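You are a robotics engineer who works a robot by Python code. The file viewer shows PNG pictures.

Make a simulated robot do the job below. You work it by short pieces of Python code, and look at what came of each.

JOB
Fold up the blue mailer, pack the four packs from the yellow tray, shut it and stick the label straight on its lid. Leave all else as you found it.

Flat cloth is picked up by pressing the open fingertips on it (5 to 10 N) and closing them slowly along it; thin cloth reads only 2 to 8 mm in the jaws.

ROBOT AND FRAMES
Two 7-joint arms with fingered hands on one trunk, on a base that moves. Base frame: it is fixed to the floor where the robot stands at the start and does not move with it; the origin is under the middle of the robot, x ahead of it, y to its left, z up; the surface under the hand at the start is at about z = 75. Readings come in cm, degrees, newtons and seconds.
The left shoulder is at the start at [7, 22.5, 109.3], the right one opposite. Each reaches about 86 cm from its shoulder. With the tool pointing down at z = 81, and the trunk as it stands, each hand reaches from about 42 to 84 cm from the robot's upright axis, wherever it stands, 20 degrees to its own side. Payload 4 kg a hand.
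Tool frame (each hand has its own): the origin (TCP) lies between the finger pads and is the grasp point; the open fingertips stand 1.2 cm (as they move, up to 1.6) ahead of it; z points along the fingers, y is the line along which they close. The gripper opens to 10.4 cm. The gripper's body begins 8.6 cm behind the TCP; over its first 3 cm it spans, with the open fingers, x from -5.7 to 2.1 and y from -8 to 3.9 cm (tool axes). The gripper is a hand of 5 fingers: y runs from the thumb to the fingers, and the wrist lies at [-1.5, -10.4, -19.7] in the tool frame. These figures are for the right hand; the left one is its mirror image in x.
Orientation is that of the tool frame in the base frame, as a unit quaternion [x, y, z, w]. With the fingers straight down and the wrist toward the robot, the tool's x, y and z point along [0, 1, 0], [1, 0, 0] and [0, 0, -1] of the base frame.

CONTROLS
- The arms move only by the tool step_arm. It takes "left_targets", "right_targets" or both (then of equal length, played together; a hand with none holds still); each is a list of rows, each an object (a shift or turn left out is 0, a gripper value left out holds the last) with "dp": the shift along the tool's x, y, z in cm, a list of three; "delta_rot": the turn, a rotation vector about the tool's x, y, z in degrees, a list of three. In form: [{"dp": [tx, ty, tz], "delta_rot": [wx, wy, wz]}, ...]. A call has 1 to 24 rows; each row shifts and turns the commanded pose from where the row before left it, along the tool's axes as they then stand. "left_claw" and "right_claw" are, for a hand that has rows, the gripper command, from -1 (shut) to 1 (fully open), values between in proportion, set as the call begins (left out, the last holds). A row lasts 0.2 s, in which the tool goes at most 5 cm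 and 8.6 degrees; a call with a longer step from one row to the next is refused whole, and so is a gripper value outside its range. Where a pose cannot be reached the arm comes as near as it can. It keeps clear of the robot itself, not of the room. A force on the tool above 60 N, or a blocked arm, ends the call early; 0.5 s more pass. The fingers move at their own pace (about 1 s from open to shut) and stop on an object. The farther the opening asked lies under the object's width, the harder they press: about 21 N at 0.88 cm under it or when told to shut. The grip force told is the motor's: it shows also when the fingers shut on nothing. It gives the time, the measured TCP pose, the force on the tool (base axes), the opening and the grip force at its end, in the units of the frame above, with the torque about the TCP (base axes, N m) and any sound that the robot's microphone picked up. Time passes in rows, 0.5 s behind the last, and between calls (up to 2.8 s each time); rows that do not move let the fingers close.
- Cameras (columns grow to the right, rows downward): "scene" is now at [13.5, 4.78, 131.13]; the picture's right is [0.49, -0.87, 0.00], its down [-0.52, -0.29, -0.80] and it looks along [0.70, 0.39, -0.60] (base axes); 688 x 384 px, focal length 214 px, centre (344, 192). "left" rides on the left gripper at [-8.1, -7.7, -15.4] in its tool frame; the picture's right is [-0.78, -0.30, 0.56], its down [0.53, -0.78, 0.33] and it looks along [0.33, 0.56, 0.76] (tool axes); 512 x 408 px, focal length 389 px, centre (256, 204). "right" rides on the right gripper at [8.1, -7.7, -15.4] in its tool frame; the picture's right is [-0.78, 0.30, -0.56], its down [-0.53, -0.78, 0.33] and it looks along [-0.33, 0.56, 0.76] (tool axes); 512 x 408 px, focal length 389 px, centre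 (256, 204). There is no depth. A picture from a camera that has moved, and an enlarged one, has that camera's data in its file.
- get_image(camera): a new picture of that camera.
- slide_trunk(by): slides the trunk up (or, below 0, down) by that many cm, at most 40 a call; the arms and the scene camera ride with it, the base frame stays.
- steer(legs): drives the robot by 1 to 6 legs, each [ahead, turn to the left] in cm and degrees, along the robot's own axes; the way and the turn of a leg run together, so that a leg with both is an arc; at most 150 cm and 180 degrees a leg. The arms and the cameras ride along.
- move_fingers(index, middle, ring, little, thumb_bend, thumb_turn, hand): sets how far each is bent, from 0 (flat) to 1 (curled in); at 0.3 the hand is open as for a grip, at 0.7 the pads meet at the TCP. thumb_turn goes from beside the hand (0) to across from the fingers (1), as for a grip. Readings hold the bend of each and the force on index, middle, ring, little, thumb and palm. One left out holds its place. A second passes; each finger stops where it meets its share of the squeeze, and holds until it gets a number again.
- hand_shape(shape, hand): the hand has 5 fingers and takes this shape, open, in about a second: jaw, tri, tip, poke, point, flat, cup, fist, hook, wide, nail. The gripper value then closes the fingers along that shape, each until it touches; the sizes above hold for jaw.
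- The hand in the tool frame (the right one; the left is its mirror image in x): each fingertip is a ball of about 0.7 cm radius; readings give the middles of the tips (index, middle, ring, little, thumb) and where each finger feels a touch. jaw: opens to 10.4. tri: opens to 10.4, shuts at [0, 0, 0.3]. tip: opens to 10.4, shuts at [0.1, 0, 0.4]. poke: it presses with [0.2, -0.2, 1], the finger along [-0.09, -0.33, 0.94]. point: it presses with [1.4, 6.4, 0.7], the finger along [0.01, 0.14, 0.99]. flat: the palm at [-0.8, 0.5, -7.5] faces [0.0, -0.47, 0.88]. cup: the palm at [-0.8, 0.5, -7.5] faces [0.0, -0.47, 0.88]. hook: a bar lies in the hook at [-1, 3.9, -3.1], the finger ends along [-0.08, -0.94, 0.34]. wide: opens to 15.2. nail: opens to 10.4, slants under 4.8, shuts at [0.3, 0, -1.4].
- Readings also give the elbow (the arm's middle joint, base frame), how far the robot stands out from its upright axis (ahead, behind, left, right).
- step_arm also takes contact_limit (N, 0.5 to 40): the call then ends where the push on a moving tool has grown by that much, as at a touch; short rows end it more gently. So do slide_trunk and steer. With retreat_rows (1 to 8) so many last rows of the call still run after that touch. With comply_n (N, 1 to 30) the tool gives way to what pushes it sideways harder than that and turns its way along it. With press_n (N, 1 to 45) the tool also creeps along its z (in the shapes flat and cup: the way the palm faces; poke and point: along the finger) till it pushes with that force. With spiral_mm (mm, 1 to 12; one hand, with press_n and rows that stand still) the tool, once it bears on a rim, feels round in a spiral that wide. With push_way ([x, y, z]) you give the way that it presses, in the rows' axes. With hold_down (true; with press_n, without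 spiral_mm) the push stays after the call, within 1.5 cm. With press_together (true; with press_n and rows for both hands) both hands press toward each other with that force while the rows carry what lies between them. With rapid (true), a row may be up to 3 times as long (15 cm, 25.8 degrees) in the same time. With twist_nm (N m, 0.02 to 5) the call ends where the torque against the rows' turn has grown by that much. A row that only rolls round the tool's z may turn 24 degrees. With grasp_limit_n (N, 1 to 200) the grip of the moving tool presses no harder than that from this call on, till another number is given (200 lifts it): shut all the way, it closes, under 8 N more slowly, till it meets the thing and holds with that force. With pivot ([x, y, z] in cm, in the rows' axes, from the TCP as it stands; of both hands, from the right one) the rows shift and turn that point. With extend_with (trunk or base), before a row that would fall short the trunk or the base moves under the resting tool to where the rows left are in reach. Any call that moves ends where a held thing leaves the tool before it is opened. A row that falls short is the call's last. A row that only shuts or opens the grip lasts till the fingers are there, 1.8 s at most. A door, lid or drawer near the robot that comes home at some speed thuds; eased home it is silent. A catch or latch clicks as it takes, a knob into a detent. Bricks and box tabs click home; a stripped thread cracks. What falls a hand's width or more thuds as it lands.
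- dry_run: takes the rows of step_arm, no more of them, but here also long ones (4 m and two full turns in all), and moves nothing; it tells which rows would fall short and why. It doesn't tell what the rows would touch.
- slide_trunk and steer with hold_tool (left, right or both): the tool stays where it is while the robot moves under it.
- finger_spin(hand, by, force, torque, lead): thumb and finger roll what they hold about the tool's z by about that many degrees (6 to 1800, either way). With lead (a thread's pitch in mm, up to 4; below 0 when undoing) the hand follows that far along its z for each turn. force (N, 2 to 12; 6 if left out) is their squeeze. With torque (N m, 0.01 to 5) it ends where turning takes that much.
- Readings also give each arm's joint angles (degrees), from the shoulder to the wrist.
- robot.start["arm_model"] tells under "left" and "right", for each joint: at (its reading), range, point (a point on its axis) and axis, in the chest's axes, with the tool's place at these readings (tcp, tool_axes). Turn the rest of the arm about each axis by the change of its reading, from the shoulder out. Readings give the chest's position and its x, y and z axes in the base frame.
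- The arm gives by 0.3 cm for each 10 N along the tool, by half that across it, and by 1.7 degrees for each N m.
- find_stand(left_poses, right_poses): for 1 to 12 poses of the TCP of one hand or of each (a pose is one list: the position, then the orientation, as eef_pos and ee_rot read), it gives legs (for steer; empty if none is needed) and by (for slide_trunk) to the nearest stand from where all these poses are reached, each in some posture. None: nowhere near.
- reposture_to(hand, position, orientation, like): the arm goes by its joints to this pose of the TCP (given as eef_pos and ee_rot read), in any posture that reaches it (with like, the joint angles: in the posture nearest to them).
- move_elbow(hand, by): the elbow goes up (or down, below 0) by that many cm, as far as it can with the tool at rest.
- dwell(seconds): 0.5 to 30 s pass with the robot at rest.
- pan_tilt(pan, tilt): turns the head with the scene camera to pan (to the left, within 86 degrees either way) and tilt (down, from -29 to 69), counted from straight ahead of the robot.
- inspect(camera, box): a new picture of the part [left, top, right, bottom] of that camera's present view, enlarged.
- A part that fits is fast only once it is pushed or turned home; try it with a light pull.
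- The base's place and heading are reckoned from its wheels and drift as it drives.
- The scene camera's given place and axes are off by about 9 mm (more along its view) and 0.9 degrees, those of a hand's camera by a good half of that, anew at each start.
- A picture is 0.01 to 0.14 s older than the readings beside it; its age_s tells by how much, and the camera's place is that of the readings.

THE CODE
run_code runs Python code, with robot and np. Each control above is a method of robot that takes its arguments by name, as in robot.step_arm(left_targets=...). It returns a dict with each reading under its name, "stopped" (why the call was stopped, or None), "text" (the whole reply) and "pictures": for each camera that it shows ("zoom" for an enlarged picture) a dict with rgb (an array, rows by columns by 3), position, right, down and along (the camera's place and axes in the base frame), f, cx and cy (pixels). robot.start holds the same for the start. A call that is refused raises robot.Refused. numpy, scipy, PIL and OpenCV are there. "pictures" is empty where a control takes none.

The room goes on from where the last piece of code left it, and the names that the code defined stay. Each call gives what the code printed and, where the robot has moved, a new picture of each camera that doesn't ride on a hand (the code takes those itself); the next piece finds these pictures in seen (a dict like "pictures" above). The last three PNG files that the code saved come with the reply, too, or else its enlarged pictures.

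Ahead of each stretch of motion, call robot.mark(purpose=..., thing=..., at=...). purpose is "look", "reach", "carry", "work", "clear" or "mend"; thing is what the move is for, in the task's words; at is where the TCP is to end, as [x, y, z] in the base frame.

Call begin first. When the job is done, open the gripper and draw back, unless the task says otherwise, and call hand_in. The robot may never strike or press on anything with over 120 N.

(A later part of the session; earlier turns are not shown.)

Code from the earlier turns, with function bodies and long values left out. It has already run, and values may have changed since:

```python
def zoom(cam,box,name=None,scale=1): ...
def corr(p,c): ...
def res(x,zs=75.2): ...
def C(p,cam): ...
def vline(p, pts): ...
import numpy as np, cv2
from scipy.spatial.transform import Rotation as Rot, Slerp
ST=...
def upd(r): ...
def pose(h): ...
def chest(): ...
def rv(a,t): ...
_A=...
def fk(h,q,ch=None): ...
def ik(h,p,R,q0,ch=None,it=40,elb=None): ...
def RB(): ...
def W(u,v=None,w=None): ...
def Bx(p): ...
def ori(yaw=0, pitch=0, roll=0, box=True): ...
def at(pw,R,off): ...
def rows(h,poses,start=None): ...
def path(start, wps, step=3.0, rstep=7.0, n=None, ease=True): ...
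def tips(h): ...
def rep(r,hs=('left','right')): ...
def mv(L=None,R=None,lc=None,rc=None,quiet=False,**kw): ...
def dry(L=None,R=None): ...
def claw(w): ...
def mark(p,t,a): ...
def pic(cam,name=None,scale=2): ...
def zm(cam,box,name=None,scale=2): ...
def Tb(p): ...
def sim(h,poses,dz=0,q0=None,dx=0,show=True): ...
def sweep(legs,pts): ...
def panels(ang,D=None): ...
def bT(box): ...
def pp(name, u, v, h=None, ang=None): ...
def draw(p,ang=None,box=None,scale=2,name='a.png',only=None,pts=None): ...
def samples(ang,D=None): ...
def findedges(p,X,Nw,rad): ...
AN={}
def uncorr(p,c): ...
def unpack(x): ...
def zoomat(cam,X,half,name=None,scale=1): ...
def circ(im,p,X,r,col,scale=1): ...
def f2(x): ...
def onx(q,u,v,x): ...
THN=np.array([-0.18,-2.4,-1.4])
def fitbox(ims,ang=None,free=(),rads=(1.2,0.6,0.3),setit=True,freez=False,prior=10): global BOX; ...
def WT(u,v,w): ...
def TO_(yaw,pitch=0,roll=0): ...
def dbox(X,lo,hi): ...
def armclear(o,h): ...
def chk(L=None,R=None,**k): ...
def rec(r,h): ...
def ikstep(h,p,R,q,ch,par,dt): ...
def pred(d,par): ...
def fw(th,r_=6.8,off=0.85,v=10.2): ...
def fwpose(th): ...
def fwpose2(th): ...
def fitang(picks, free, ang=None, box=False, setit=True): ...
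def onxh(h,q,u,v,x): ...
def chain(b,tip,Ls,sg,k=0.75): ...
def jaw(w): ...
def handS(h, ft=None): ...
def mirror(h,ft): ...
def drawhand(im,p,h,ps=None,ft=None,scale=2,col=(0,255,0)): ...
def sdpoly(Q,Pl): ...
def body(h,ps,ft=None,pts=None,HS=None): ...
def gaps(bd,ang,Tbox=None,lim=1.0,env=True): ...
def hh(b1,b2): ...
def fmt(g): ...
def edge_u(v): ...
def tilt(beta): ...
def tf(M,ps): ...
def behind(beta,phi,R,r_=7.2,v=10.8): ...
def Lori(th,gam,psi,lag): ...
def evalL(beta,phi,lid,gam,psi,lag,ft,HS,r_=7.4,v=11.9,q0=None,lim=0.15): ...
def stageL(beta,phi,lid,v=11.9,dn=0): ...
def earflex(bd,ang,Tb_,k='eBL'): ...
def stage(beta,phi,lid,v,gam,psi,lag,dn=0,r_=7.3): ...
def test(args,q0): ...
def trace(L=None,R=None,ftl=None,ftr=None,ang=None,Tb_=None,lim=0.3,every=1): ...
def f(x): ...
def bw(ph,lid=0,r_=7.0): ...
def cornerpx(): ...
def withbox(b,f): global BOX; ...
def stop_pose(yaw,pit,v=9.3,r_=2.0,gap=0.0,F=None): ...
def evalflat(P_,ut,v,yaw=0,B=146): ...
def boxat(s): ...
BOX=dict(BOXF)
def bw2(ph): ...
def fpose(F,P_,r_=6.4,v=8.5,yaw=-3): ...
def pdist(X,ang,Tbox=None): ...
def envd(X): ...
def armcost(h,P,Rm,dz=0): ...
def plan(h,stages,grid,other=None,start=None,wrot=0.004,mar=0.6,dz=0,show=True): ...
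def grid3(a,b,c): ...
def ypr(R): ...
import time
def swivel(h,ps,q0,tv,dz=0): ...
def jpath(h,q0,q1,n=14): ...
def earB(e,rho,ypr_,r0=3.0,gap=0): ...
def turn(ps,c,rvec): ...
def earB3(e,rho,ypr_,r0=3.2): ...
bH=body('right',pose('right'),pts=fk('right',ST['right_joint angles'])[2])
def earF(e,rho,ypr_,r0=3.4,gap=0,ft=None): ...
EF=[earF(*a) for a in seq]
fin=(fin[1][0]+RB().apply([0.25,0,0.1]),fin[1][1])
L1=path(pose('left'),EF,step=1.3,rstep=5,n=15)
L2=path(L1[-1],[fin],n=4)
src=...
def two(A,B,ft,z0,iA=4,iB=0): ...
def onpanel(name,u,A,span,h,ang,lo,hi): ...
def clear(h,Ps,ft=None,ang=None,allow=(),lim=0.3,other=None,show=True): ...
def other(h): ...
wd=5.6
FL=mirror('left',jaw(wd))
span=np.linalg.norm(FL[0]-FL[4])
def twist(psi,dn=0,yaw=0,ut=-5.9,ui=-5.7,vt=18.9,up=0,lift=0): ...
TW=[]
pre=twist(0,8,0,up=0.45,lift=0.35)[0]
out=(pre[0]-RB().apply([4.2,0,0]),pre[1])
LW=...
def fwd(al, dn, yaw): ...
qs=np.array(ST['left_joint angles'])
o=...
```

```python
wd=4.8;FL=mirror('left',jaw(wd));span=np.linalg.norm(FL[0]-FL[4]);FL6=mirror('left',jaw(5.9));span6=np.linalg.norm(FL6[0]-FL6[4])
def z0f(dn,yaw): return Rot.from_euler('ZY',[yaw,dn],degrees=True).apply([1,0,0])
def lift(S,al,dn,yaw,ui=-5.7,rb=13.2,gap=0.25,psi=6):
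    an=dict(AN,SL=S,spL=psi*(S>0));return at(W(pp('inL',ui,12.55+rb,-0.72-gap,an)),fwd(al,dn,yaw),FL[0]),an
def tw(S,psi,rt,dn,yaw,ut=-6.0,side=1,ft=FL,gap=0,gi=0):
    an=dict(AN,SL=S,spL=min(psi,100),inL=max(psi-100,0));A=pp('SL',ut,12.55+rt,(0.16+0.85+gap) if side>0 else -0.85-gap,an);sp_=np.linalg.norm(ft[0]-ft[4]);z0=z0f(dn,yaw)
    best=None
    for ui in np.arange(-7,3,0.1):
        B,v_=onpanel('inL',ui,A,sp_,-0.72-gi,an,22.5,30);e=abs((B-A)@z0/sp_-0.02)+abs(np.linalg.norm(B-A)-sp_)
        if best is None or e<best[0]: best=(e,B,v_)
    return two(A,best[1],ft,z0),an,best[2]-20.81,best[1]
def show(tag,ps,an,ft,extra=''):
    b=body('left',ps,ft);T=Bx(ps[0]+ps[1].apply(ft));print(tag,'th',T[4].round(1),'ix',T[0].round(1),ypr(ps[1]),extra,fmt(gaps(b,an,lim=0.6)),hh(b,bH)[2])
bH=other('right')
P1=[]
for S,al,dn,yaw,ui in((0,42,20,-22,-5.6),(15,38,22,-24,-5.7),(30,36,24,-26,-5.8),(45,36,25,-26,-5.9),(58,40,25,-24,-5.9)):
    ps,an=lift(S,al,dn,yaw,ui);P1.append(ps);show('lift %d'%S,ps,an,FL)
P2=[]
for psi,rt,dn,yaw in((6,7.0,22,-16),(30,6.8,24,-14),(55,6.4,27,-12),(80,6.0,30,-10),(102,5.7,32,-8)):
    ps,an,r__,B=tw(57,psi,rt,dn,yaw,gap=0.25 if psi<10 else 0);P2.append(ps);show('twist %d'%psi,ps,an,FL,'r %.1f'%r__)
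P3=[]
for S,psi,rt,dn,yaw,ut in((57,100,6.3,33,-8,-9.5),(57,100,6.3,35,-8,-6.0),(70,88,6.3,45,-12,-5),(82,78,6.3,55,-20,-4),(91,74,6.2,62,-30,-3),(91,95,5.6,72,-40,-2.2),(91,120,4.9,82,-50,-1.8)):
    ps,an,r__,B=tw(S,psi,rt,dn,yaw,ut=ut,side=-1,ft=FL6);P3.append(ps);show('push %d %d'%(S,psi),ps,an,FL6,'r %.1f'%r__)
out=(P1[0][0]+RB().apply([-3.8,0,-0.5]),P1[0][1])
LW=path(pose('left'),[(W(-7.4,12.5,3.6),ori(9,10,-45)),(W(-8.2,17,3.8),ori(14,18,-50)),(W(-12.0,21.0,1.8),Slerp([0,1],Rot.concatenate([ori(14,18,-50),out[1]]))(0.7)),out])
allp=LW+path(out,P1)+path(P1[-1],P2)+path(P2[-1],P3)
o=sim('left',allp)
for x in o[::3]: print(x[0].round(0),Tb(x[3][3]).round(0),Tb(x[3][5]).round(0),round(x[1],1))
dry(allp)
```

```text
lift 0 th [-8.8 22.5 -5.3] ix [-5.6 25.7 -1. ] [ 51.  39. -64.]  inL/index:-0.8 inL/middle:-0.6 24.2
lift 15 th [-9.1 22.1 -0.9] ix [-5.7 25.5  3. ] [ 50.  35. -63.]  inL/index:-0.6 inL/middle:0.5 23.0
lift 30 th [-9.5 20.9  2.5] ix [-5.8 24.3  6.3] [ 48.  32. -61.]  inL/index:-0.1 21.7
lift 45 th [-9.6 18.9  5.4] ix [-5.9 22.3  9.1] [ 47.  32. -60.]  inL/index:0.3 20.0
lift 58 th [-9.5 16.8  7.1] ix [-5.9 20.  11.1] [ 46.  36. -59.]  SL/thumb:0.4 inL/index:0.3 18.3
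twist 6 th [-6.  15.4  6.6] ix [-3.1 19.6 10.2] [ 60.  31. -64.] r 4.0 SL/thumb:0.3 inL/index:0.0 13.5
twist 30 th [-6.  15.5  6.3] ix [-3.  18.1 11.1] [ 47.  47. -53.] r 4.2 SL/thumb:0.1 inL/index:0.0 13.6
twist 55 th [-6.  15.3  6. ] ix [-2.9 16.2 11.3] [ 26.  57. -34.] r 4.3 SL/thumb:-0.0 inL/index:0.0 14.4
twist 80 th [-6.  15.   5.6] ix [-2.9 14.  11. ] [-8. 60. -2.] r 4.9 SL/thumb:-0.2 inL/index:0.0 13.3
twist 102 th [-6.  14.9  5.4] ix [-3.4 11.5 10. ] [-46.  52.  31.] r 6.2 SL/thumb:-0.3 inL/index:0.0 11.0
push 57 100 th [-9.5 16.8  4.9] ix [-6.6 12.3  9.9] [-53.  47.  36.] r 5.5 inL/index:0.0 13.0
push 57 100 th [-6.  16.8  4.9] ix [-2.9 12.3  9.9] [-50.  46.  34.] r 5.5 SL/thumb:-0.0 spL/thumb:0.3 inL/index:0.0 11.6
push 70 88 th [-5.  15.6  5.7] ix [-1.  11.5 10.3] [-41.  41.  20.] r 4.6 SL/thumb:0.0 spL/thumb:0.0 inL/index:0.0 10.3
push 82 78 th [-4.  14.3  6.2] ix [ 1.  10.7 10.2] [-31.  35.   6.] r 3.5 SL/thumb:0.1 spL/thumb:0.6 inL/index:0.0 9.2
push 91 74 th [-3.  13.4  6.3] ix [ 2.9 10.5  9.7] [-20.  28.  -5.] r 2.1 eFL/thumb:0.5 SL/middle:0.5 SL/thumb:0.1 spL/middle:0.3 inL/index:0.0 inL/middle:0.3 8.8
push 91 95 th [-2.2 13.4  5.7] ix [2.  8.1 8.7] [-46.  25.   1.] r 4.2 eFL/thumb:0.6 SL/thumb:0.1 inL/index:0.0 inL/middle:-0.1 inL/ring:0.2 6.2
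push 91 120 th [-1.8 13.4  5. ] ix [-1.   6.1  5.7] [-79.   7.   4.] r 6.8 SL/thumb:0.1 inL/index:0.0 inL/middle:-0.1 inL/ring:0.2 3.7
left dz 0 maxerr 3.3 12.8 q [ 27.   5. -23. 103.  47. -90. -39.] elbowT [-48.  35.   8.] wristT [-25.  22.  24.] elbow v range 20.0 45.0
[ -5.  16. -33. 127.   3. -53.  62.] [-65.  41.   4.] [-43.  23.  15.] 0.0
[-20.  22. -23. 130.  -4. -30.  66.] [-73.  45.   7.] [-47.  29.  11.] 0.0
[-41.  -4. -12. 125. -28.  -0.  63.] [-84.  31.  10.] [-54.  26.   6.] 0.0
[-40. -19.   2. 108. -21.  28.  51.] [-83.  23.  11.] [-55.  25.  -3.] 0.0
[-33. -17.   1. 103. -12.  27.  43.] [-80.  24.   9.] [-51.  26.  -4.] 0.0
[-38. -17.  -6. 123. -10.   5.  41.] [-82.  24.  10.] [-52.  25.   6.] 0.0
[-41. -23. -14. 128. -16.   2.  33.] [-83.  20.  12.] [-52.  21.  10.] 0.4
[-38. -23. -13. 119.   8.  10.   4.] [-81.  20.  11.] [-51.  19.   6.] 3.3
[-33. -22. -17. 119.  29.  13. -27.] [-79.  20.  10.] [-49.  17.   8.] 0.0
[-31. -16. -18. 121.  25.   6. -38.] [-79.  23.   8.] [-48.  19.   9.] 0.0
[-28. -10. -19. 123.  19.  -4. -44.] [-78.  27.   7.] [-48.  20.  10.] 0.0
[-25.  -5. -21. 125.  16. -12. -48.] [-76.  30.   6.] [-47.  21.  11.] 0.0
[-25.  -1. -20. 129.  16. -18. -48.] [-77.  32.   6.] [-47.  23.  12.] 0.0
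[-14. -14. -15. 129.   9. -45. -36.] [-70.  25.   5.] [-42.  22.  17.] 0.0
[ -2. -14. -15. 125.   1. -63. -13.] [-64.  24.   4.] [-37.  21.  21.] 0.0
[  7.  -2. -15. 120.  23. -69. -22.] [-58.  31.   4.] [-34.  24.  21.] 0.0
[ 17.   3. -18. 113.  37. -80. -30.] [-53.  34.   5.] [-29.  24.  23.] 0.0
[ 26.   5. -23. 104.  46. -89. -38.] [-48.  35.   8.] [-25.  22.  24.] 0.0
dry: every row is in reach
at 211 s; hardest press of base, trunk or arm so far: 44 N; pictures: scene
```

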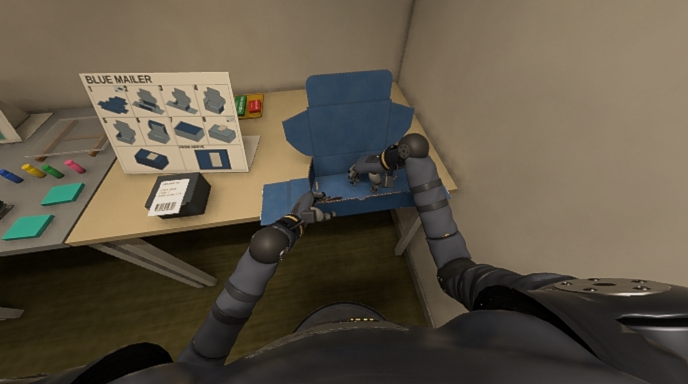

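```python
def tw2(S,psi,rt,ut,ui,dn,side=1,ft=FL,gap=0,gi=0):
    an=dict(AN,SL=S,spL=min(psi,100),inL=max(psi-100,0));A=pp('SL',ut,12.55+rt,(0.16+0.85+gap) if side>0 else -0.85-gap,an);sp_=np.linalg.norm(ft[0]-ft[4])
    B,v_=onpanel('inL',ui,A,sp_,-0.72-gi,an,22.5,30);return two(A,B,ft,z0f(dn,0)),an,v_-20.81
P1=[]
for S,al,dn,yaw,ui,g in((0,45,6,-26,-5.6,0.75),(15,40,7,-28,-5.7,0.4),(30,37,8,-31,-5.8,0.1),(45,37,9,-33,-5.9,0),(60,41,10,-33,-5.9,0)):
    ps,an=lift(S,al,dn,yaw,ui,gap=g);P1.append(ps);show('lift %d'%S,ps,an,FL)
P2=[]
for psi,rt,ut,ui,dn in((6,7.0,-6,-3.7,8),(30,6.8,-6,-4.2,8),(55,6.5,-6,-4.7,8),(80,6.1,-6,-5.0,9),(102,5.7,-6,-5.0,10)):
    ps,an,r__=tw2(58,psi,rt,ut,ui,dn,gap=0.3 if psi<10 else 0);P2.append(ps);show('twist %d'%psi,ps,an,FL,'r %.1f'%r__)
P3=[]
for S,psi,rt,ut,ui,dn,sd,ft in((58,100,5.7,-9.4,-5.8,35,1,FL),(58,100,6.3,-9.4,-5.8,38,-1,FL6),(58,100,6.3,-6.2,-3.6,42,-1,FL6),(70,88,6.4,-5,-2.8,50,-1,FL6),(82,80,6.5,-4,-2.3,58,-1,FL6),(91,76,6.5,-3,-1.8,65,-1,FL6),(91,97,5.8,-2.2,-1.8,75,-1,FL6),(91,120,5.2,-1.6,-1.8,85,-1,FL6)):
    ps,an,r__=tw2(S,psi,rt,ut,ui,dn,side=sd,ft=ft);P3.append(ps);show('push %d %d'%(S,psi),ps,an,ft,'r %.1f'%r__)
out=(P1[0][0]+RB().apply([-3.6,0,-0.2]),P1[0][1])
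LW=path(pose('left'),[(W(-7.4,12.5,3.6),ori(9,10,-45)),(W(-8.2,17,3.8),ori(14,18,-50)),(W(-12.2,21.0,1.2),Slerp([0,1],Rot.concatenate([ori(14,18,-50),out[1]]))(0.65)),out])
allp=LW+path(out,P1)+path(P1[-1],P2)+path(P2[-1],P3)
o=sim('left',allp)
for x in o[::3]: print(x[0].round(0),Tb(x[3][3]).round(0),Tb(x[3][5]).round(0),round(x[1],1))
dry(allp)
```

```text
lift 0 th [-7.9 22.4 -6.3] ix [-5.6 25.7 -1.5] [ 58.  45. -82.]  inL/index:-0.1 inL/middle:0.4 24.2
lift 15 th [-8.3 22.  -1.6] ix [-5.7 25.6  2.9] [ 56.  40. -81.]  inL/index:0.2 22.7
lift 30 th [-8.8 20.6  2.2] ix [-5.8 24.2  6.4] [ 53.  37. -80.]  inL/index:0.1 21.2
lift 45 th [-9.1 18.7  5.1] ix [-5.9 22.1  9.3] [ 50.  36. -79.]  SL/thumb:0.3 inL/index:0.0 19.5
lift 60 th [-9.  16.3  7. ] ix [-5.9 19.4 11.4] [ 48.  40. -77.]  SL/thumb:-0.0 spL/thumb:0.4 inL/index:0.0 17.6
twist 6 th [-6.  15.2  6.7] ix [-3.7 19.5 10.6] [ 66.  34. -68.] r 4.3 SL/thumb:0.4 inL/index:0.0 12.6
twist 30 th [-6.  15.4  6.3] ix [-4.2 17.9 11.8] [ 62.  56. -61.] r 4.7 SL/thumb:0.1 inL/index:0.0 12.6
twist 55 th [-6.  15.2  6.1] ix [-4.7 15.6 12.2] [ 41.  76. -40.] r 5.2 SL/thumb:-0.1 inL/index:0.0 15.0
twist 80 th [-6.  15.   5.7] ix [-5.  13.1 11.6] [-56.  75.  55.] r 5.9 SL/thumb:-0.5 inL/index:0.0 13.1
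twist 102 th [-6.  14.8  5.4] ix [-5.  10.8 10.2] [-75.  55.  72.] r 6.8 SL/thumb:-0.6 inL/index:0.0 11.0
push 58 100 th [-9.4 14.8  5.4] ix [-5.8 12.2  9.9] [-29.  49.  24.] r 5.4 inL/index:0.0 12.6
push 58 100 th [-9.4 16.7  4.9] ix [-5.8 12.4  9.8] [-45.  44.  34.] r 5.2 inL/index:0.0 12.8
push 58 100 th [-6.2 16.7  4.9] ix [-3.6 12.  10. ] [-57.  47.  39.] r 5.7 SL/thumb:0.1 inL/index:0.0 11.5
push 70 88 th [-5.  15.6  5.8] ix [-2.8 10.5 10.7] [-62.  45.  35.] r 5.5 SL/thumb:0.1 spL/thumb:0.5 inL/index:0.0 9.9
push 82 80 th [-4.  14.4  6.4] ix [-2.3  8.7 10.7] [-69.  39.  31.] r 5.5 SL/thumb:0.1 inL/index:0.0 8.0
push 91 76 th [-3.  13.4  6.6] ix [-1.8  7.2 10.4] [-75.  34.  24.] r 5.6 eFL/thumb:0.5 SL/thumb:0.1 inL/index:0.0 6.4
push 91 97 th [-2.2 13.4  5.9] ix [-1.8  6.4  8.3] [-82.  21.  14.] r 5.9 eFL/thumb:0.6 SL/thumb:0.1 inL/index:0.0 inL/middle:0.3 5.3
push 91 120 th [-1.6 13.4  5.3] ix [-1.8  6.   5.7] [-87.   4.   5.] r 6.9 SL/thumb:0.1 inL/index:0.0 inL/middle:0.1 inL/ring:0.5 3.4
left dz 0 maxerr 1.4 5.3 q [ 34.  13. -34. 100.  57. -86. -39.] elbowT [-44.  39.  11.] wristT [-23.  21.  25.] elbow v range 20.0 45.0
[ -4.  16. -33. 127.   3. -53.  62.] [-65.  41.   4.] [-43.  23.  15.] 0.0
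[-19.  23. -23. 130.  -3. -31.  65.] [-72.  45.   7.] [-46.  29.  12.] 0.0
[-38.   4. -12. 123. -21.   3.  63.] [-83.  35.   9.] [-53.  28.   5.] 0.0
[-36. -12.  -0. 102. -17.  39.  54.] [-82.  27.   9.] [-54.  27.  -5.] 0.0
[-28. -11.   2.  88. -10.  50.  48.] [-78.  27.   7.] [-52.  27. -11.] 0.0
[-30. -10.  -1. 100.  -7.  36.  50.] [-79.  28.   7.] [-50.  27.  -5.] 0.0
[-34.  -9.  -9. 117.  -9.  20.  50.] [-81.  28.   8.] [-51.  25.   3.] 0.0
[-35. -13. -12. 119. -11.  18.  43.] [-81.  25.   9.] [-50.  22.   5.] 0.0
[-35. -23. -16. 116.  24.  21.  -6.] [-80.  20.  11.] [-50.  17.   6.] 1.4
[-29. -16. -25. 111.  39.  36. -33.] [-78.  23.   8.] [-49.  14.   6.] 0.0
[-25.  -8. -28. 107.  32.  41. -41.] [-77.  28.   6.] [-49.  15.   3.] 0.0
[-23.  -2. -28. 107.  23.  38. -48.] [-76.  31.   5.] [-48.  17.   2.] 0.0
[-23.   2. -28. 111.  17.  27. -56.] [-75.  34.   5.] [-48.  19.   3.] 0.0
[-24.   2. -28. 114.  15.  19. -59.] [-76.  33.   5.] [-49.  19.   4.] 0.0
[-34. -13. -24. 124.  17.   0. -62.] [-81.  25.   9.] [-51.  18.  10.] 0.0
[-33. -13. -20. 131.  15. -17. -59.] [-80.  25.   9.] [-50.  21.  13.] 0.0
[-14.   7. -19. 127.  32. -29. -52.] [-70.  36.   4.] [-43.  26.  14.] 0.0
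[  4.  14. -21. 123.  45. -50. -46.] [-60.  40.   4.] [-36.  27.  18.] 0.0
[ 20.  16. -25. 113.  56. -69. -44.] [-52.  41.   7.] [-29.  26.  22.] 0.0
[ 33.  13. -33. 102.  57. -85. -40.] [-45.  39.  10.] [-24.  22.  25.] 0.0
dry: left hand would fall short: row 10 (row 10: the arm would meet the robot's body; short by 1.4 cm and 10.0 degrees; another posture of the arm reaches the last pose; with extend_with the robot looks for a place from which the rows are in reach)
at 211 s; hardest press of base, trunk or arm so far: 44 N; pictures: scene
```

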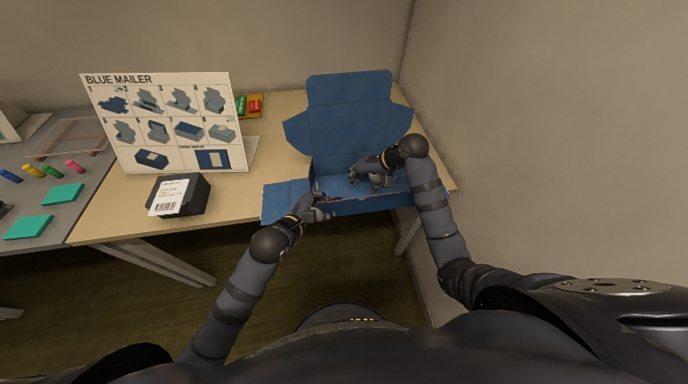

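```python
def sim2(h,Ps,dz=0,dx=0,q0=None):
    c,Rc=chest();ch=(c+Rc[:,0]*dx+[0,0,dz],Rc);q=np.array(q0 if q0 is not None else ST[h+'_joint angles'],float);lo,hi=_A[h]['rng'].T;out=[]
    def step(q,p,R,ch):
        t,Rt,pts,axs=fk(h,q,ch);e=np.r_[p-t,20*Rot.from_matrix(R.as_matrix()@Rt.T).as_rotvec()];J=np.vstack([np.cross(axs,t-pts).T,20*axs.T])
        dq=J.T@np.linalg.solve(J@J.T+0.3*np.eye(6),e);dq*=min(1,0.05/(abs(dq).max()+1e-9));return np.clip(q+np.degrees(dq),lo,hi),np.linalg.norm(e),pts
    if q0 is None and (dz or dx):
        for f in np.linspace(0,1,12):
            for k in range(4): q,e,pts=step(q,*pose(h),(c+(Rc[:,0]*dx+[0,0,dz])*f,Rc))
    for p,R in Ps:
        for k in range(25):
            q,e,pts=step(q,p,R,ch)
            if e<0.03: break
        out.append((q,e,0,pts))
    return out
for dz,dx in((0,0),(8,0),(14,0),(0,-10),(6,-8)):
    o=sim2('left',allp,dz,dx);Q=np.array([x[0] for x in o]);E=np.array([Tb(x[3][3]) for x in o])
    print(dz,dx,'q2 min %.0f'%Q[:,1].min(),'maxstep',abs(np.diff(Q,axis=0)).max(0).round(0),'err %.1f'%max(x[1] for x in o),'elbow v',E[::4,1].round(0),'q6',Q[::4,5].round(0))
```

```text
0 0 q2 min -23 maxstep [ 7.  9.  4.  9. 11. 13. 15.] err 6.2 elbow v [41. 43. 28. 26. 26. 26. 20. 20. 25. 30. 29. 24. 41. 48. 45.] q6 [-53. -21.  27.  51.  30.  19.  19.  34.  37.  26.  14. -13. -25. -45. -69.]
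8 0 q2 min -23 maxstep [11.  9.  9. 12. 15. 12. 16.] err 2.2 elbow v [41. 41. 29. 28. 28. 26. 20. 21. 25. 28. 28. 26. 44. 53. 50.] q6 [-38.  -7.  39.  65.  43.  32.  30.  45.  50.  40.  28.   1.  -8. -20. -35.]
14 0 q2 min -23 maxstep [15.  9. 16. 17. 15. 13. 15.] err 0.9 elbow v [41. 39. 30. 30. 29. 27. 20. 21. 24. 27. 27. 26. 43. 52. 44.] q6 [-27.   4.  49.  81.  54.  41.  39.  54.  60.  51.  39.  11.   3.  -8.   2.]
0 -10 q2 min -23 maxstep [ 7. 10.  6. 10. 12. 13. 13.] err 10.1 elbow v [40. 42. 30. 27. 27. 26. 20. 20. 25. 30. 29. 22. 40. 45. 42.] q6 [-52. -26.  17.  45.  23.  11.  12.  29.  32.  21.   8. -20. -25. -43. -67.]
6 -8 q2 min -23 maxstep [11. 10. 10. 12. 14. 13. 14.] err 5.3 elbow v [41. 41. 30. 28. 28. 27. 20. 21. 26. 30. 29. 25. 43. 51. 46.] q6 [-41. -14.  29.  57.  35.  23.  22.  39.  43.  33.  20.  -8. -12. -19. -44.]
at 211 s; hardest press of base, trunk or arm so far: 44 N; pictures: none, as the robot has not moved
```

```python
src='''
def sim2(h,Ps,dz=0,dx=0,q0=None):
    c,Rc=chest();ch=(c+Rc[:,0]*dx+[0,0,dz],Rc);q=np.array(q0 if q0 is not None else ST[h+'_joint angles'],float);lo,hi=_A[h]['rng'].T;out=[]
    def step(q,p,R,ch):
        t,Rt,pts,axs=fk(h,q,ch);e=np.r_[p-t,20*Rot.from_matrix(R.as_matrix()@Rt.T).as_rotvec()];J=np.vstack([np.cross(axs,t-pts).T,20*axs.T])
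        dq=J.T@np.linalg.solve(J@J.T+0.3*np.eye(6),e);dq*=min(1,0.08/(abs(dq).max()+1e-9));return np.clip(q+np.degrees(dq),lo,hi),np.linalg.norm(e),pts
    if q0 is None and (dz or dx):
        for f in np.linspace(0,1,12):
            for k in range(4): q,e,pts=step(q,*pose(h),(c+(Rc[:,0]*dx+[0,0,dz])*f,Rc))
    for p,R in Ps:
        for k in range(25):
            q,e,pts=step(q,p,R,ch)
            if e<0.05: break
        out.append((q,e,0,pts))
    return out
def score(h,cands,ft,ang,on,touch,other=None,mar=0.6,ln=1.6,soft=-0.05):
    S,r,n=handS(h,ft);P=np.array([c[0] for c in cands]);Rm=np.array([c[1].as_matrix() for c in cands]);X=(P[:,None]+np.einsum('nij,mj->nmi',Rm,S)).reshape(-1,3);N=len(P)
    near=np.min(np.linalg.norm(S[:,None]-ft[None,touch],axis=-1),1)<ln;c=np.zeros(N)
    for k,d in pdist(X,ang).items():
        d=d.reshape(N,-1)-r;m=np.where(near,soft,mar*0.5) if k in on else np.where(near,0.4,mar);c+=20*np.maximum(m-d,0).max(1)**2
    c+=20*np.maximum(mar-(envd(X).reshape(N,-1)-r),0).max(1)**2
    if other is not None:
        from scipy.spatial import cKDTree
        dd,ii=cKDTree(other[0]).query(X,k=4,distance_upper_bound=12);d=(dd-np.r_[other[1],0][ii]).min(1).reshape(N,-1)-r;c+=10*np.maximum(1.5-d,0).max(1)**2
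    return c
def beam(h,stages,starts,ev,dz=0,width=14,near=9):
    B=[(0,q,None,[]) for q in starts]
    for cands,cs in stages:
        ok=np.argsort(cs)[:max(6,int((cs<cs.min()+0.8).sum()))];Q=np.array([cands[j][1].as_quat() for j in ok]);new=[]
        for c0,q,ps,hist in B:
            R=Rot.from_matrix(fk(h,q)[1]);a=np.degrees(2*np.arccos(np.clip(abs(Q@R.as_quat()),0,1)))
            for j,aj in zip(ok[np.argsort(a)[:near]],np.sort(a)[:near]):
                c_,Rc=chest();p0=(fk(h,q,(c_+[0,0,dz],Rc))[0],R);o=sim2(h,path(p0,[cands[j]],step=4,rstep=9,ease=False),dz=dz,q0=q);q2,e,_,pts=o[-1];v=Tb(pts[3])[1]
                new.append((c0+cs[j]+0.0012*((q2-q)**2).sum()+0.001*aj**2+0.08*max(ev[0]-v,v-ev[1],0)**2+3*max(x[1] for x in o)+0.02*max(-q2[5]-105,q2[3]-135,0)**2,q2,cands[j],hist+[(j,q2,v)]))
        new.sort(key=lambda x:x[0]);B=new[:width]
    return B[0]
'''
open('lib5.py','a').write(src);exec(src)
def cand2(S,psi,rt,ut,uis,side,ft,gap=0,sg=1,rr=(3.6,6.9)):
    s_='L' if sg>0 else 'R';an=dict(AN);an.update({'S'+s_:S,'sp'+s_:min(psi,100),'in'+s_:max(psi-100,0)})
    A=pp('S'+s_,ut,sg*(12.55+rt),(0.16+0.85+gap) if side>0 else -0.85-gap,an);sp_=np.linalg.norm(ft[0]-ft[4]);out=[]
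    for ui in uis:
        B,v_=onpanel('in'+s_,ui,A,sp_,-0.72,an,sg*22.5,sg*30)
        if abs(np.linalg.norm(B-A)-sp_)>0.1 or not rr[0]<abs(v_)-20.81<rr[1]: continue
        for dn in range(-10,100,8): out.append(two(A,B,ft,z0f(dn,0)))
    return out,an
t0=time.time();STG=[];INFO=[]
for S,ui in((0,-5.6),(28,-5.7),(45,-5.8),(60,-5.8)):
    an=dict(AN,SL=S,spL=6*(S>0));cs=[]
    for al in range(30,75,8):
        for dn in range(5,50,8):
            for yaw in range(-44,-5,8):
                for g in((0.5,1.0,1.6,2.2) if S==0 else (0,0.5) if S<40 else (0,)):
                    ps=lift(S,al,dn,yaw,ui,gap=g)[0];th=Bx(ps[0]+ps[1].apply(FL[4]))
                    if S>20 and th[0]>-9.4: continue
                    cs.append(ps)
    STG.append((cs,score('left',cs,FL,an,['inL'],[0],bH,ln=4.5,soft=0.15 if S==0 else -0.05)));INFO.append(('lift %d'%S,an,FL))
for S,psi,rt,ut,sd,ft,g in((58,6,7.0,-6.2,1,FL,.3),(58,40,6.7,-6.2,1,FL,0),(58,72,6.2,-6.2,1,FL,0),(58,102,5.7,-6.4,1,FL,0),(58,100,5.7,-9.4,1,FL,0),(58,100,6.3,-9.4,-1,FL6,0),(58,100,6.3,-6.2,-1,FL6,0),(76,84,6.4,-4.5,-1,FL6,0),(91,76,6.5,-3,-1,FL6,0),(91,97,5.8,-2.2,-1,FL6,0)):
    cs,an=cand2(S,psi,rt,ut,[u for u in ut+np.arange(-0.5,4.6,0.7) if u>-6.2],sd,ft,g);STG.append((cs,score('left',cs,ft,an,['inL','SL','spL'],[0,1,4],bH,ln=3,soft=-0.15)));INFO.append(('S%d psi%d'%(S,psi),an,ft))
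print([(len(c),round(s_.min(),1)) for c,s_ in STG],time.time()-t0)
starts=[]
for al,dn in((46,13),(46,29),(46,45)):
    ps=lift(0,al,dn,-28,gap=1)[0]
    for q_ in([-25,15,-20,110,-60,-35,100],[-25,15,-20,110,50,35,0]):
        for tv in(40,48):
            q,pts=swivel('left',ps,q_,tv);starts.append(q);print(q.round(0),Tb(pts[3]).round(0))
best=beam('left',STG,starts,(34,52));print(best[0],time.time()-t0)
for (j,q,v),(cs,sc),(tag,an,ft) in zip(best[3],STG,INFO): show(tag,cs[j],an,ft,'%s v%.0f'%(q.round(0).astype(int),v))
```

```text
[(720, np.float64(0.0)), (162, np.float64(0.0)), (88, np.float64(0.0)), (88, np.float64(0.0)), (70, np.float64(0.0)), (84, np.float64(0.0)), (84, np.float64(0.0)), (84, np.float64(0.0)), (28, np.float64(0.0)), (28, np.float64(0.0)), (98, np.float64(0.0)), (112, np.float64(0.0)), (112, np.float64(0.0)), (112, np.float64(0.0))] 2.7305748462677
[  -7.   33.  -55.   94. -108.  -66.  172.] [-66.  50.   8.]
[  -7.   33.  -55.   94. -108.  -66.  172.] [-66.  50.   8.]
[-24.  13. -21.  94.  35.  44.  13.] [-76.  40.   6.]
[-13.  29. -44.  94.  64.  59.  -3.] [-70.  48.   7.]
[ -30.   13.  -17.  109. -121.  -23.  162.] [-79.  40.   8.]
[-22.  28. -34. 109. -99. -40. 151.] [-74.  48.   8.]
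[-30.  13. -17. 109.  59.  23. -18.] [-79.  40.   8.]
[-22.  28. -34. 109.  81.  40. -29.] [-74.  48.   8.]
[-31.  13. -17. 122. -53. -24.  88.] [-79.  40.   8.]
[-24.  28. -30. 122. -60. -39. 107.] [-74.  48.   9.]
[-31.  13. -17. 122. -53. -24.  88.] [-79.  40.   8.]
[-28.  22. -24. 122. -59. -32. 100.] [-77.  45.   8.]
14.537711921026682 14.587084531784058
lift 0 th [-8.7 22.2 -6.5] ix [-5.6 25.7 -2.3] [ 52.  37. -74.] [-15  27 -43  95  68  58  -2] v47 inL/index:0.4 24.4
lift 28 th [-9.5 21.1  2.1] ix [-5.7 24.7  5.6] [ 47.  29. -75.] [-19  33 -39 116  82  46 -12] v50 inL/index:0.5 22.0
lift 45 th [-10.   19.1   5.7] ix [-5.8 22.1  9.3] [ 39.  29. -75.] [-18  36 -38 123  88  38 -16] v52 inL/index:0.0 20.4
lift 60 th [-9.7 16.9  7.2] ix [-5.8 19.4 11.4] [ 36.  37. -74.] [-15  34 -40 123  85  37 -22] v51 inL/index:0.0 18.5
S58 psi6 th [-6.2 15.2  6.7] ix [-3.2 19.4 10.3] [ 58.  30. -71.] [-16  11 -40 118  89  51 -43] v38 SL/thumb:0.3 inL/index:0.0 15.1
S58 psi40 th [-6.2 15.3  6.3] ix [-3.2 17.1 11.5] [ 39.  53. -47.] [-15  13 -42 119  87  47 -70] v39 SL/thumb:0.0 inL/index:0.0 14.4
S58 psi72 th [-6.2 15.   5.8] ix [-3.2 14.4 11.3] [ 0. 62. -5.] [-13  13 -43 120  91  42 -95] v40 SL/thumb:0.0 inL/index:0.0 13.8
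S58 psi102 th [-6.4 14.8  5.4] ix [-2.7 12.1  9.7] [-29.  47.  23.] [  -7   15  -46  127  124   46 -139] v41 SL/thumb:0.1 inL/index:0.0 11.3
S58 psi100 th [-9.4 14.8  5.4] ix [-5.7 12.3  9.8] [-27.  48.  18.] [ -12   17  -46  130  121   44 -135] v42 inL/index:0.0 12.6
S58 psi100 th [-9.4 16.7  4.9] ix [-5.7 12.5  9.7] [-44.  44.  38.] [ -10   22  -48  130  118   43 -142] v44 inL/index:0.0 12.8
S58 psi100 th [-6.2 16.7  4.9] ix [-3.2 12.1  9.9] [-52.  46.  38.] [  -4   27  -46  127  126   35 -140] v47 SL/thumb:0.1 spL/thumb:0.5 inL/index:0.0 11.5
S76 psi84 th [-4.5 15.   6.1] ix [-2.9  9.6 10.8] [-71.  44.  49.] [   3   33  -49  125  131   27 -143] v50 SL/thumb:0.1 spL/thumb:0.6 inL/index:0.0 9.0
S91 psi76 th [-3.  13.4  6.6] ix [-2.1  7.1 10.4] [-80.  35.  59.] [  12   33  -57  123  135   30 -153] v49 eFL/thumb:0.5 SL/thumb:0.1 spL/thumb:0.5 inL/index:0.0 6.4
S91 psi97 th [-2.2 13.4  5.9] ix [-2.   6.4  8.3] [-87.  24.  60.] [  25   38  -67  123  150   33 -165] v52 eFL/thenar:0.6 eFL/thumb:0.6 SL/thenar:0.2 SL/thumb:0.1 spL/thenar:0.3 spL/thumb:0.4 inL/index:0.0 5.7
at 211 s; hardest press of base, trunk or arm so far: 44 N; pictures: none, as the robot has not moved
```

```python
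cs,an=cand2(91,122,5.2,-1.6,[-2.4,-1.7,-1.0],-1,FL6,rr=(3.6,7.1));STG.append((cs,score('left',cs,FL6,an,['inL','SL'],[0,1,2,4],bH,ln=3,soft=-0.3)));INFO.append(('S91 psi122',an,FL6))
RES={}
for dz in(0,-6):
    starts=[]
    for al,dn in((54,29),(46,45),(62,45)):
        ps=lift(0,al,dn,-28,gap=1.5)[0]
        for tv in(38,46):
            q,pts=swivel('left',ps,[-25,15,-20,110,-60,-35,100],tv,dz=dz)
            if q[5]<0: starts.append(q)
    best=beam('left',STG,starts,(33,52),dz=dz,width=16,near=12);RES[dz]=best;print('dz',dz,best[0])
    for (j,q,v),(cs,sc),(tag,an,ft) in zip(best[3],STG,INFO): show(tag,cs[j],an,ft,'%s v%.0f'%(q.round(0).astype(int),v))
```

```text
dz 0 34.604905611216914
lift 0 th [-9.7 22.8 -6.6] ix [-5.6 25.7 -2.9] [ 41.  33. -55.] [ -29   14  -22  109 -106  -29  155] v41 inL/index:-0.0 inL/middle:0.4 25.3
lift 28 th [-9.7 22.   1.7] ix [-5.7 24.7  5.6] [ 38.  35. -64.] [ -30   21  -21  120 -105  -24  159] v44 inL/index:0.3 22.9
lift 45 th [-9.6 18.5  5.7] ix [-5.8 22.1  9.3] [ 47.  29. -75.] [ -29   15  -25  122 -104  -27  161] v41 SL/thumb:0.5 inL/index:0.0 19.7
lift 60 th [-9.6 15.8  7.9] ix [-5.8 19.4 11.4] [ 47.  29. -75.] [ -29    8  -26  125 -100  -23  150] v37 inL/index:0.0 17.6
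S58 psi6 th [-6.2 15.2  6.7] ix [-3.2 19.4 10.3] [ 57.  30. -78.] [ -23    3  -29  116 -109  -34  156] v34 SL/thumb:0.1 inL/index:0.0 15.1
S58 psi40 th [-6.2 15.3  6.3] ix [-3.9 17.1 11.8] [ 47.  59. -52.] [ -24   -1  -31  114 -124  -36  130] v32 SL/thumb:0.0 inL/index:0.0 14.6
S58 psi72 th [-6.2 15.   5.8] ix [-3.9 14.2 11.6] [-7. 69. -1.] [ -24    1  -29  117 -129  -23  115] v33 SL/thumb:-0.2 inL/index:0.0 13.8
S58 psi102 th [-6.4 14.8  5.4] ix [-4.1 11.2 10. ] [-52.  52.  38.] [ -27   -7  -20  125 -136   10  100] v28 SL/thumb:-0.3 inL/index:0.0 11.0
S58 psi100 th [-9.4 14.8  5.4] ix [-5.7 12.3  9.8] [-26.  47.   7.] [ -34  -23  -13  133 -149   30  118] v20 inL/index:0.0 12.6
S58 psi100 th [-9.4 16.7  4.9] ix [-5.7 12.5  9.7] [-42.  42.   7.] [ -22  -12   -5  134 -139   51  124] v26 inL/index:0.0 12.8
S58 psi100 th [-6.2 16.7  4.9] ix [-3.9 11.9 10. ] [-59.  46.  17.] [ -15   -2   -5  127 -124   48  114] v32 SL/thumb:0.1 inL/index:0.0 11.5
S76 psi84 th [-4.5 15.   6.1] ix [-2.9  9.6 10.8] [-68.  42.  19.] [  -6    1   -7  124 -124   57  118] v33 SL/thumb:0.1 inL/index:0.0 9.0
S91 psi76 th [-3.  13.4  6.6] ix [-2.1  7.1 10.4] [-78.  34.  28.] [   0    1  -12  122 -133   60  117] v33 eFL/thumb:0.5 SL/thumb:0.1 inL/index:0.0 6.4
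S91 psi97 th [-2.2 13.4  5.9] ix [-2.   6.4  8.3] [-85.  23.  36.] [   3    3  -18  122 -141   64  114] v34 eFL/thumb:0.6 SL/thumb:0.1 inL/index:0.0 5.6
S91 psi122 th [-1.6 13.4  5.3] ix [-2.4  6.1  5.5] [-94.   5.  44.] [   8    6  -26  121 -151   69  109] v36 SL/thumb:0.1 spL/thumb:0.5 inL/index:0.0 4.5
dz -6 19.305262388467042
lift 0 th [-9.7 22.8 -6.6] ix [-5.6 25.7 -2.9] [ 41.  33. -55.] [-32  12 -19 121 -88 -24 133] v40 inL/index:-0.0 inL/middle:0.4 25.3
lift 28 th [-9.7 22.   1.7] ix [-5.7 24.7  5.6] [ 38.  35. -64.] [-31  18 -17 131 -78 -19 129] v43 inL/index:0.3 22.9
lift 45 th [-9.6 18.5  5.7] ix [-5.8 22.1  9.3] [ 47.  29. -75.] [-30  10 -22 133 -81 -21 133] v38 SL/thumb:0.5 inL/index:0.0 19.7
lift 60 th [-9.6 15.8  7.9] ix [-5.8 19.4 11.4] [ 47.  29. -75.] [-28   8 -28 135 -74 -25 121] v37 inL/index:0.0 17.6
S58 psi6 th [-6.2 15.2  6.7] ix [-3.2 19.4 10.3] [ 58.  30. -71.] [-25  -4 -31 128 -87 -34 119] v30 SL/thumb:0.3 inL/index:0.0 15.1
S58 psi40 th [-6.2 15.3  6.3] ix [-3.2 17.1 11.5] [ 39.  53. -47.] [-22  -2 -33 129 -87 -31  91] v31 SL/thumb:0.0 inL/index:0.0 14.4
S58 psi72 th [-6.2 15.   5.8] ix [-3.2 14.4 11.3] [ 0. 62. -4.] [-19   1 -36 129 -79 -31  62] v33 SL/thumb:0.0 inL/index:0.0 13.8
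S58 psi102 th [-6.4 14.8  5.4] ix [-2.7 12.1  9.7] [-30.  47.  30.] [-10   3 -43 132 -57 -47  21] v34 SL/thumb:0.1 inL/index:0.0 11.3
S58 psi100 th [-9.4 14.8  5.4] ix [-5.7 12.3  9.8] [-27.  48.  25.] [-15   5 -44 136 -58 -46  24] v35 inL/index:0.0 12.6
S58 psi100 th [-9.4 16.7  4.9] ix [-5.7 12.5  9.7] [-45.  45.  43.] [-13  12 -45 136 -57 -44  18] v39 inL/index:0.0 12.8
S58 psi100 th [-6.2 16.7  4.9] ix [-3.2 12.1  9.9] [-53.  46.  44.] [ -6  19 -42 135 -45 -39  19] v43 SL/thumb:0.1 inL/index:0.0 11.5
S76 psi84 th [-4.5 15.   6.1] ix [-2.9  9.6 10.8] [-71.  44.  55.] [  1  26 -44 132 -39 -32  16] v46 SL/thumb:0.1 spL/thumb:0.5 inL/index:0.0 9.0
S91 psi76 th [-3.  13.4  6.6] ix [-2.1  7.1 10.4] [-80.  35.  59.] [ 14  31 -52 131 -26 -36   9] v49 eFL/thumb:0.5 SL/thumb:0.1 spL/thumb:0.5 inL/index:0.0 6.4
S91 psi97 th [-2.2 13.4  5.9] ix [-2.   6.4  8.3] [-86.  23.  52.] [ 34  39 -62 130   1 -41   0] v52 eFL/thumb:0.6 SL/thumb:0.1 inL/index:0.0 5.7
S91 psi122 th [-1.6 13.4  5.3] ix [-2.4  6.1  5.5] [-94.   5.  44.] [ 56  39 -74 126  32 -50 -15] v52 SL/thumb:0.1 spL/thumb:0.5 inL/index:0.0 4.5
at 211 s; hardest press of base, trunk or arm so far: 44 N; pictures: none, as the robot has not moved
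```

```python
LW=path(pose('left'),[(W(-7.2,11.0,3.6),ori(8,8,-45)),(W(-7.2,14.2,3.7),ori(10,11,-46)),(W(-9.0,18.0,3.7),ori(15,16,-48)),(W(-12.5,21.5,3.4),ori(22,22,-50))],step=2.2,n=10)
an=lambda i:dict(AN,F=82,eFL=max(93,150-20*i))
if clear('left',LW,FL,an,allow=('eFL/index','eFL/middle'),other=bH) and dry(LW):
    mark('clear','blue mailer: front left ear',LW[-1][0])
    r=mv(LW,lc=claw(4.8))
    s=zm('scene',[220,85,460,265]);l=pic('left');r_=pic('right')
    draw(s,name='a.png');draw(l,name='b.png');draw(r_,name='c.png');
```

```text
dry: every row is in reach
clock: 213.3 | right_still pressing with: 22 | right_touch: [-, -, -, -, [0.32, -3.4, 1.18]] | left joints allow a turn about the tool's z of: [280.0, -30.0] | hardest press of base, trunk or arm so far: 44 N | stops so far: 1  
  left box [-12.49  21.42   3.53] F [ 0.3  0.3 -0.9] M [-0.01, -0.01, -0.01] w 4.76 ff [0.0, 0.0, 0.0, 0.0, 0.1, 0.1] elb [-23.94, 41.2, 84.6] q [-37.0, 16.2, -14.5, 134.6, -13.3, -20.2, 64.6]
at 213 s; hardest press of base, trunk or arm so far: 44 N; pictures: scene, a.png, b.png, c.png
```

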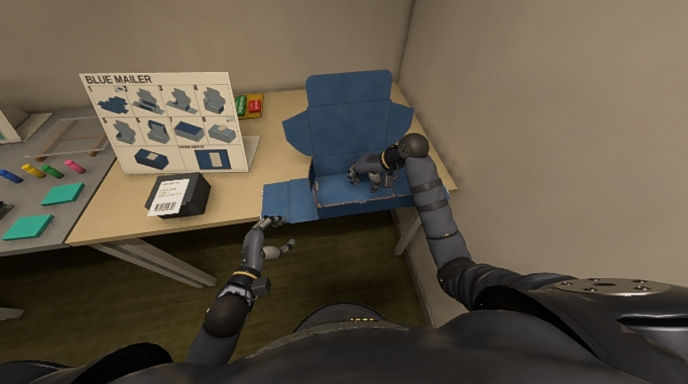

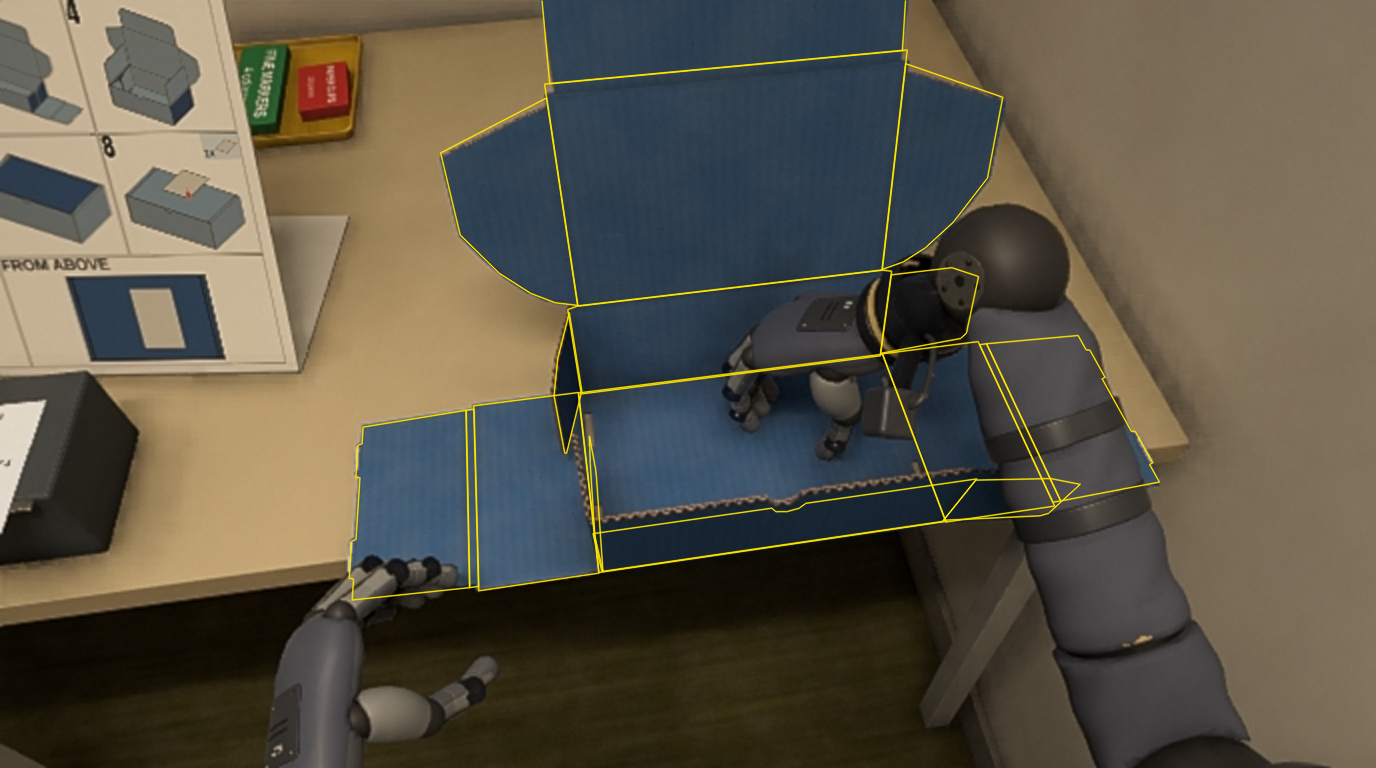

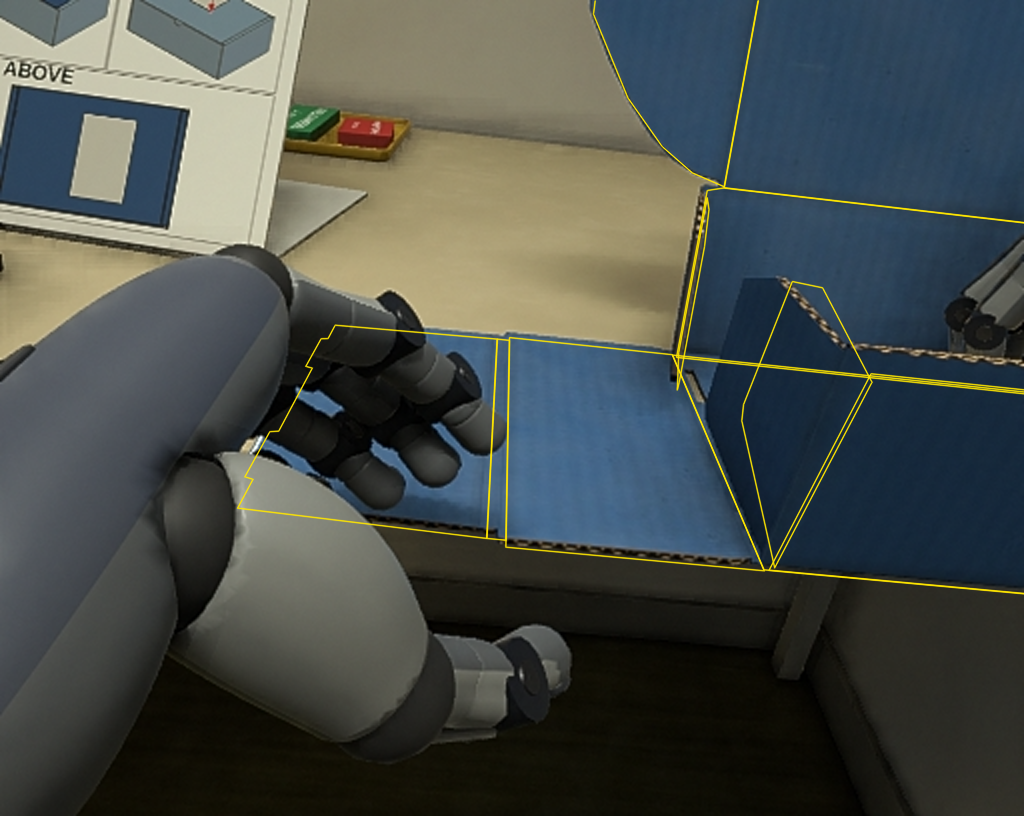

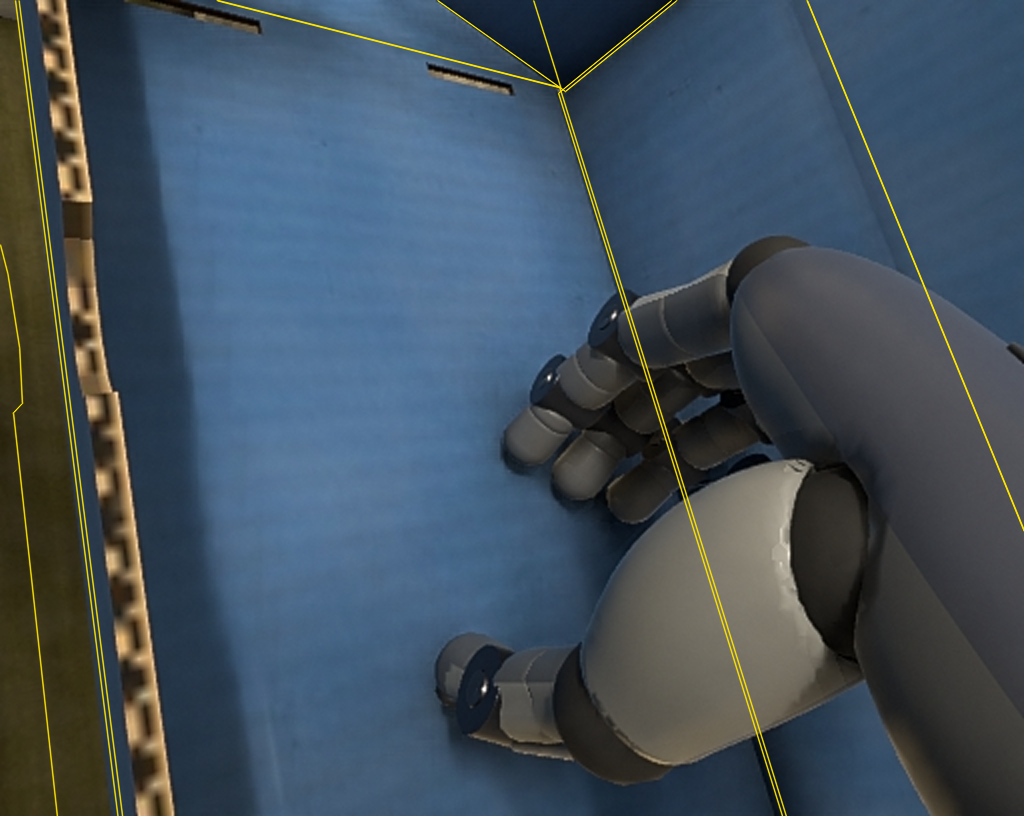

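```python
picks=[(s,440,156,'dL',29,18.71),(s,363,427,'inL',7.53,29.32),(s,1150,462,'inR',-5.8,-29.62),(r_,470,80,'base',4.31,11.955),(r_,195,15,'base',-4.31,11.955),(l,507,538,'SL',-8.25,20.81),(l,508,333,'SL',8.25,20.81),
(l,723,185,'lid',16.55,11.57),(s,553,392,'eBL',14.44,19.91),(s,785,503,'F',-15.2,0),(l,853,345,'F',-16.22,12.34),(l,743,281,'eFL',-14.44,19.91),(l,780,278,'eFL',-15.72,17.41),(s,480,590,'SL',-8.25,20.81)]
AN.update(F=85,eFL=83)
fitang(picks,['B','F','eBL','eFL'],box=True);print(BOX,Tb(BOX['c']),edge_u(26))
DZ=-7
ins=lift(0,54,29,-28,ui=-5.7,gap=2.2)[0];show('ins',ins,AN,FL)
out=(ins[0]+RB().apply([-4.3,0,0]),ins[1]);show('out',out,AN,FL)
hi=(out[0]-[0,0,DZ],out[1]);show('hi',hi,AN,FL)
for z in(2,4): show('mid',(out[0]+[0,0,z],out[1]),AN,FL)
q1,pts=swivel('left',hi,[-32,12,-19,121,-88,-24,133],43);print(q1.round(0),Tb(pts[3]))
for ps,pts in jpath('left',ST['left_joint angles'],q1,9): print(Bx(ps[0]).round(1),ypr(ps[1]),Tb(pts[3]).round(0),fmt(gaps(body('left',ps,FL,pts=pts),AN,lim=1.5)))
o=sim2('right',[pose('right')],dz=DZ);print(o[0][0].round(0),Tb(o[0][3][3]))
```

```text
{'B': np.float64(80.7), 'F': np.float64(83.2), 'eBL': np.float64(77.5), 'eFL': np.float64(83.7)} shift [ 0.17  0.08 -0.02] res cm [-0.03 -0.24 -0.02 -0.09  0.04 -0.02  0.22  0.04  0.15 -0.01 -0.11  0.23  0.01  0.23 -0.05  0.1  -0.    0.25 -0.09 -0.1   0.12  0.32 -0.02  0.16 -0.01  0.24
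 -0.15 -0.06]
{'c': array([40.43,  5.04, 74.89]), 'yaw': np.float64(6.31839478773314)} [-20.73  -0.18   0.  ] -3.8420961535231277
ins th [-9.6 24.2 -7.6] ix [-5.7 25.7 -2.9] [ 28.  45. -47.]  inL/index:-0.1 inL/middle:-0.2 25.5
out th [-13.9  24.2  -7.6] ix [-10.   25.8  -2.9] [ 28.  45. -47.]   27.0
hi th [-13.9  24.2  -0.6] ix [-10.   25.8   4.1] [ 28.  45. -47.]   26.2
mid th [-13.9  24.2  -5.6] ix [-10.   25.8  -0.9] [ 28.  45. -47.]   26.7
mid th [-13.9  24.2  -3.6] ix [-10.   25.8   1.1] [ 28.  45. -47.]   26.4
[ -39.   18.  -16.  122. -121.  -21.  156.] [-82.66  43.    10.7 ]
[-12.8  21.4   3.7] [ 22.  22. -50.] [-82.  42.  10.] 
[-12.3  22.9   2.6] [ 25.  24. -48.] [-82.  42.  10.] 
[-11.9  24.3   1.9] [ 28.  26. -46.] [-82.  42.  10.] inL/ring:1.3
[-11.6  25.4   1.6] [ 30.  29. -46.] [-82.  42.  10.] inL/middle:1.4 inL/ring:1.2
[-11.5  26.2   1.5] [ 31.  32. -45.] [-82.  43.  10.] inL/middle:1.5 inL/ring:1.2
[-11.4  26.7   1.6] [ 32.  35. -46.] [-82.  43.  10.] 
[-11.6  26.7   1.7] [ 32.  39. -46.] [-82.  43.  10.] 
[-11.9  26.3   1.9] [ 31.  42. -47.] [-83.  43.  11.] 
[-12.4  25.5   1.9] [ 28.  45. -47.] [-83.  43.  11.] 
[  26.   11.   -9.  110.   40. -102.  -26.] [-48.68 -17.79   1.19]
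at 213 s; hardest press of base, trunk or arm so far: 44 N; pictures: none, as the robot has not moved
```

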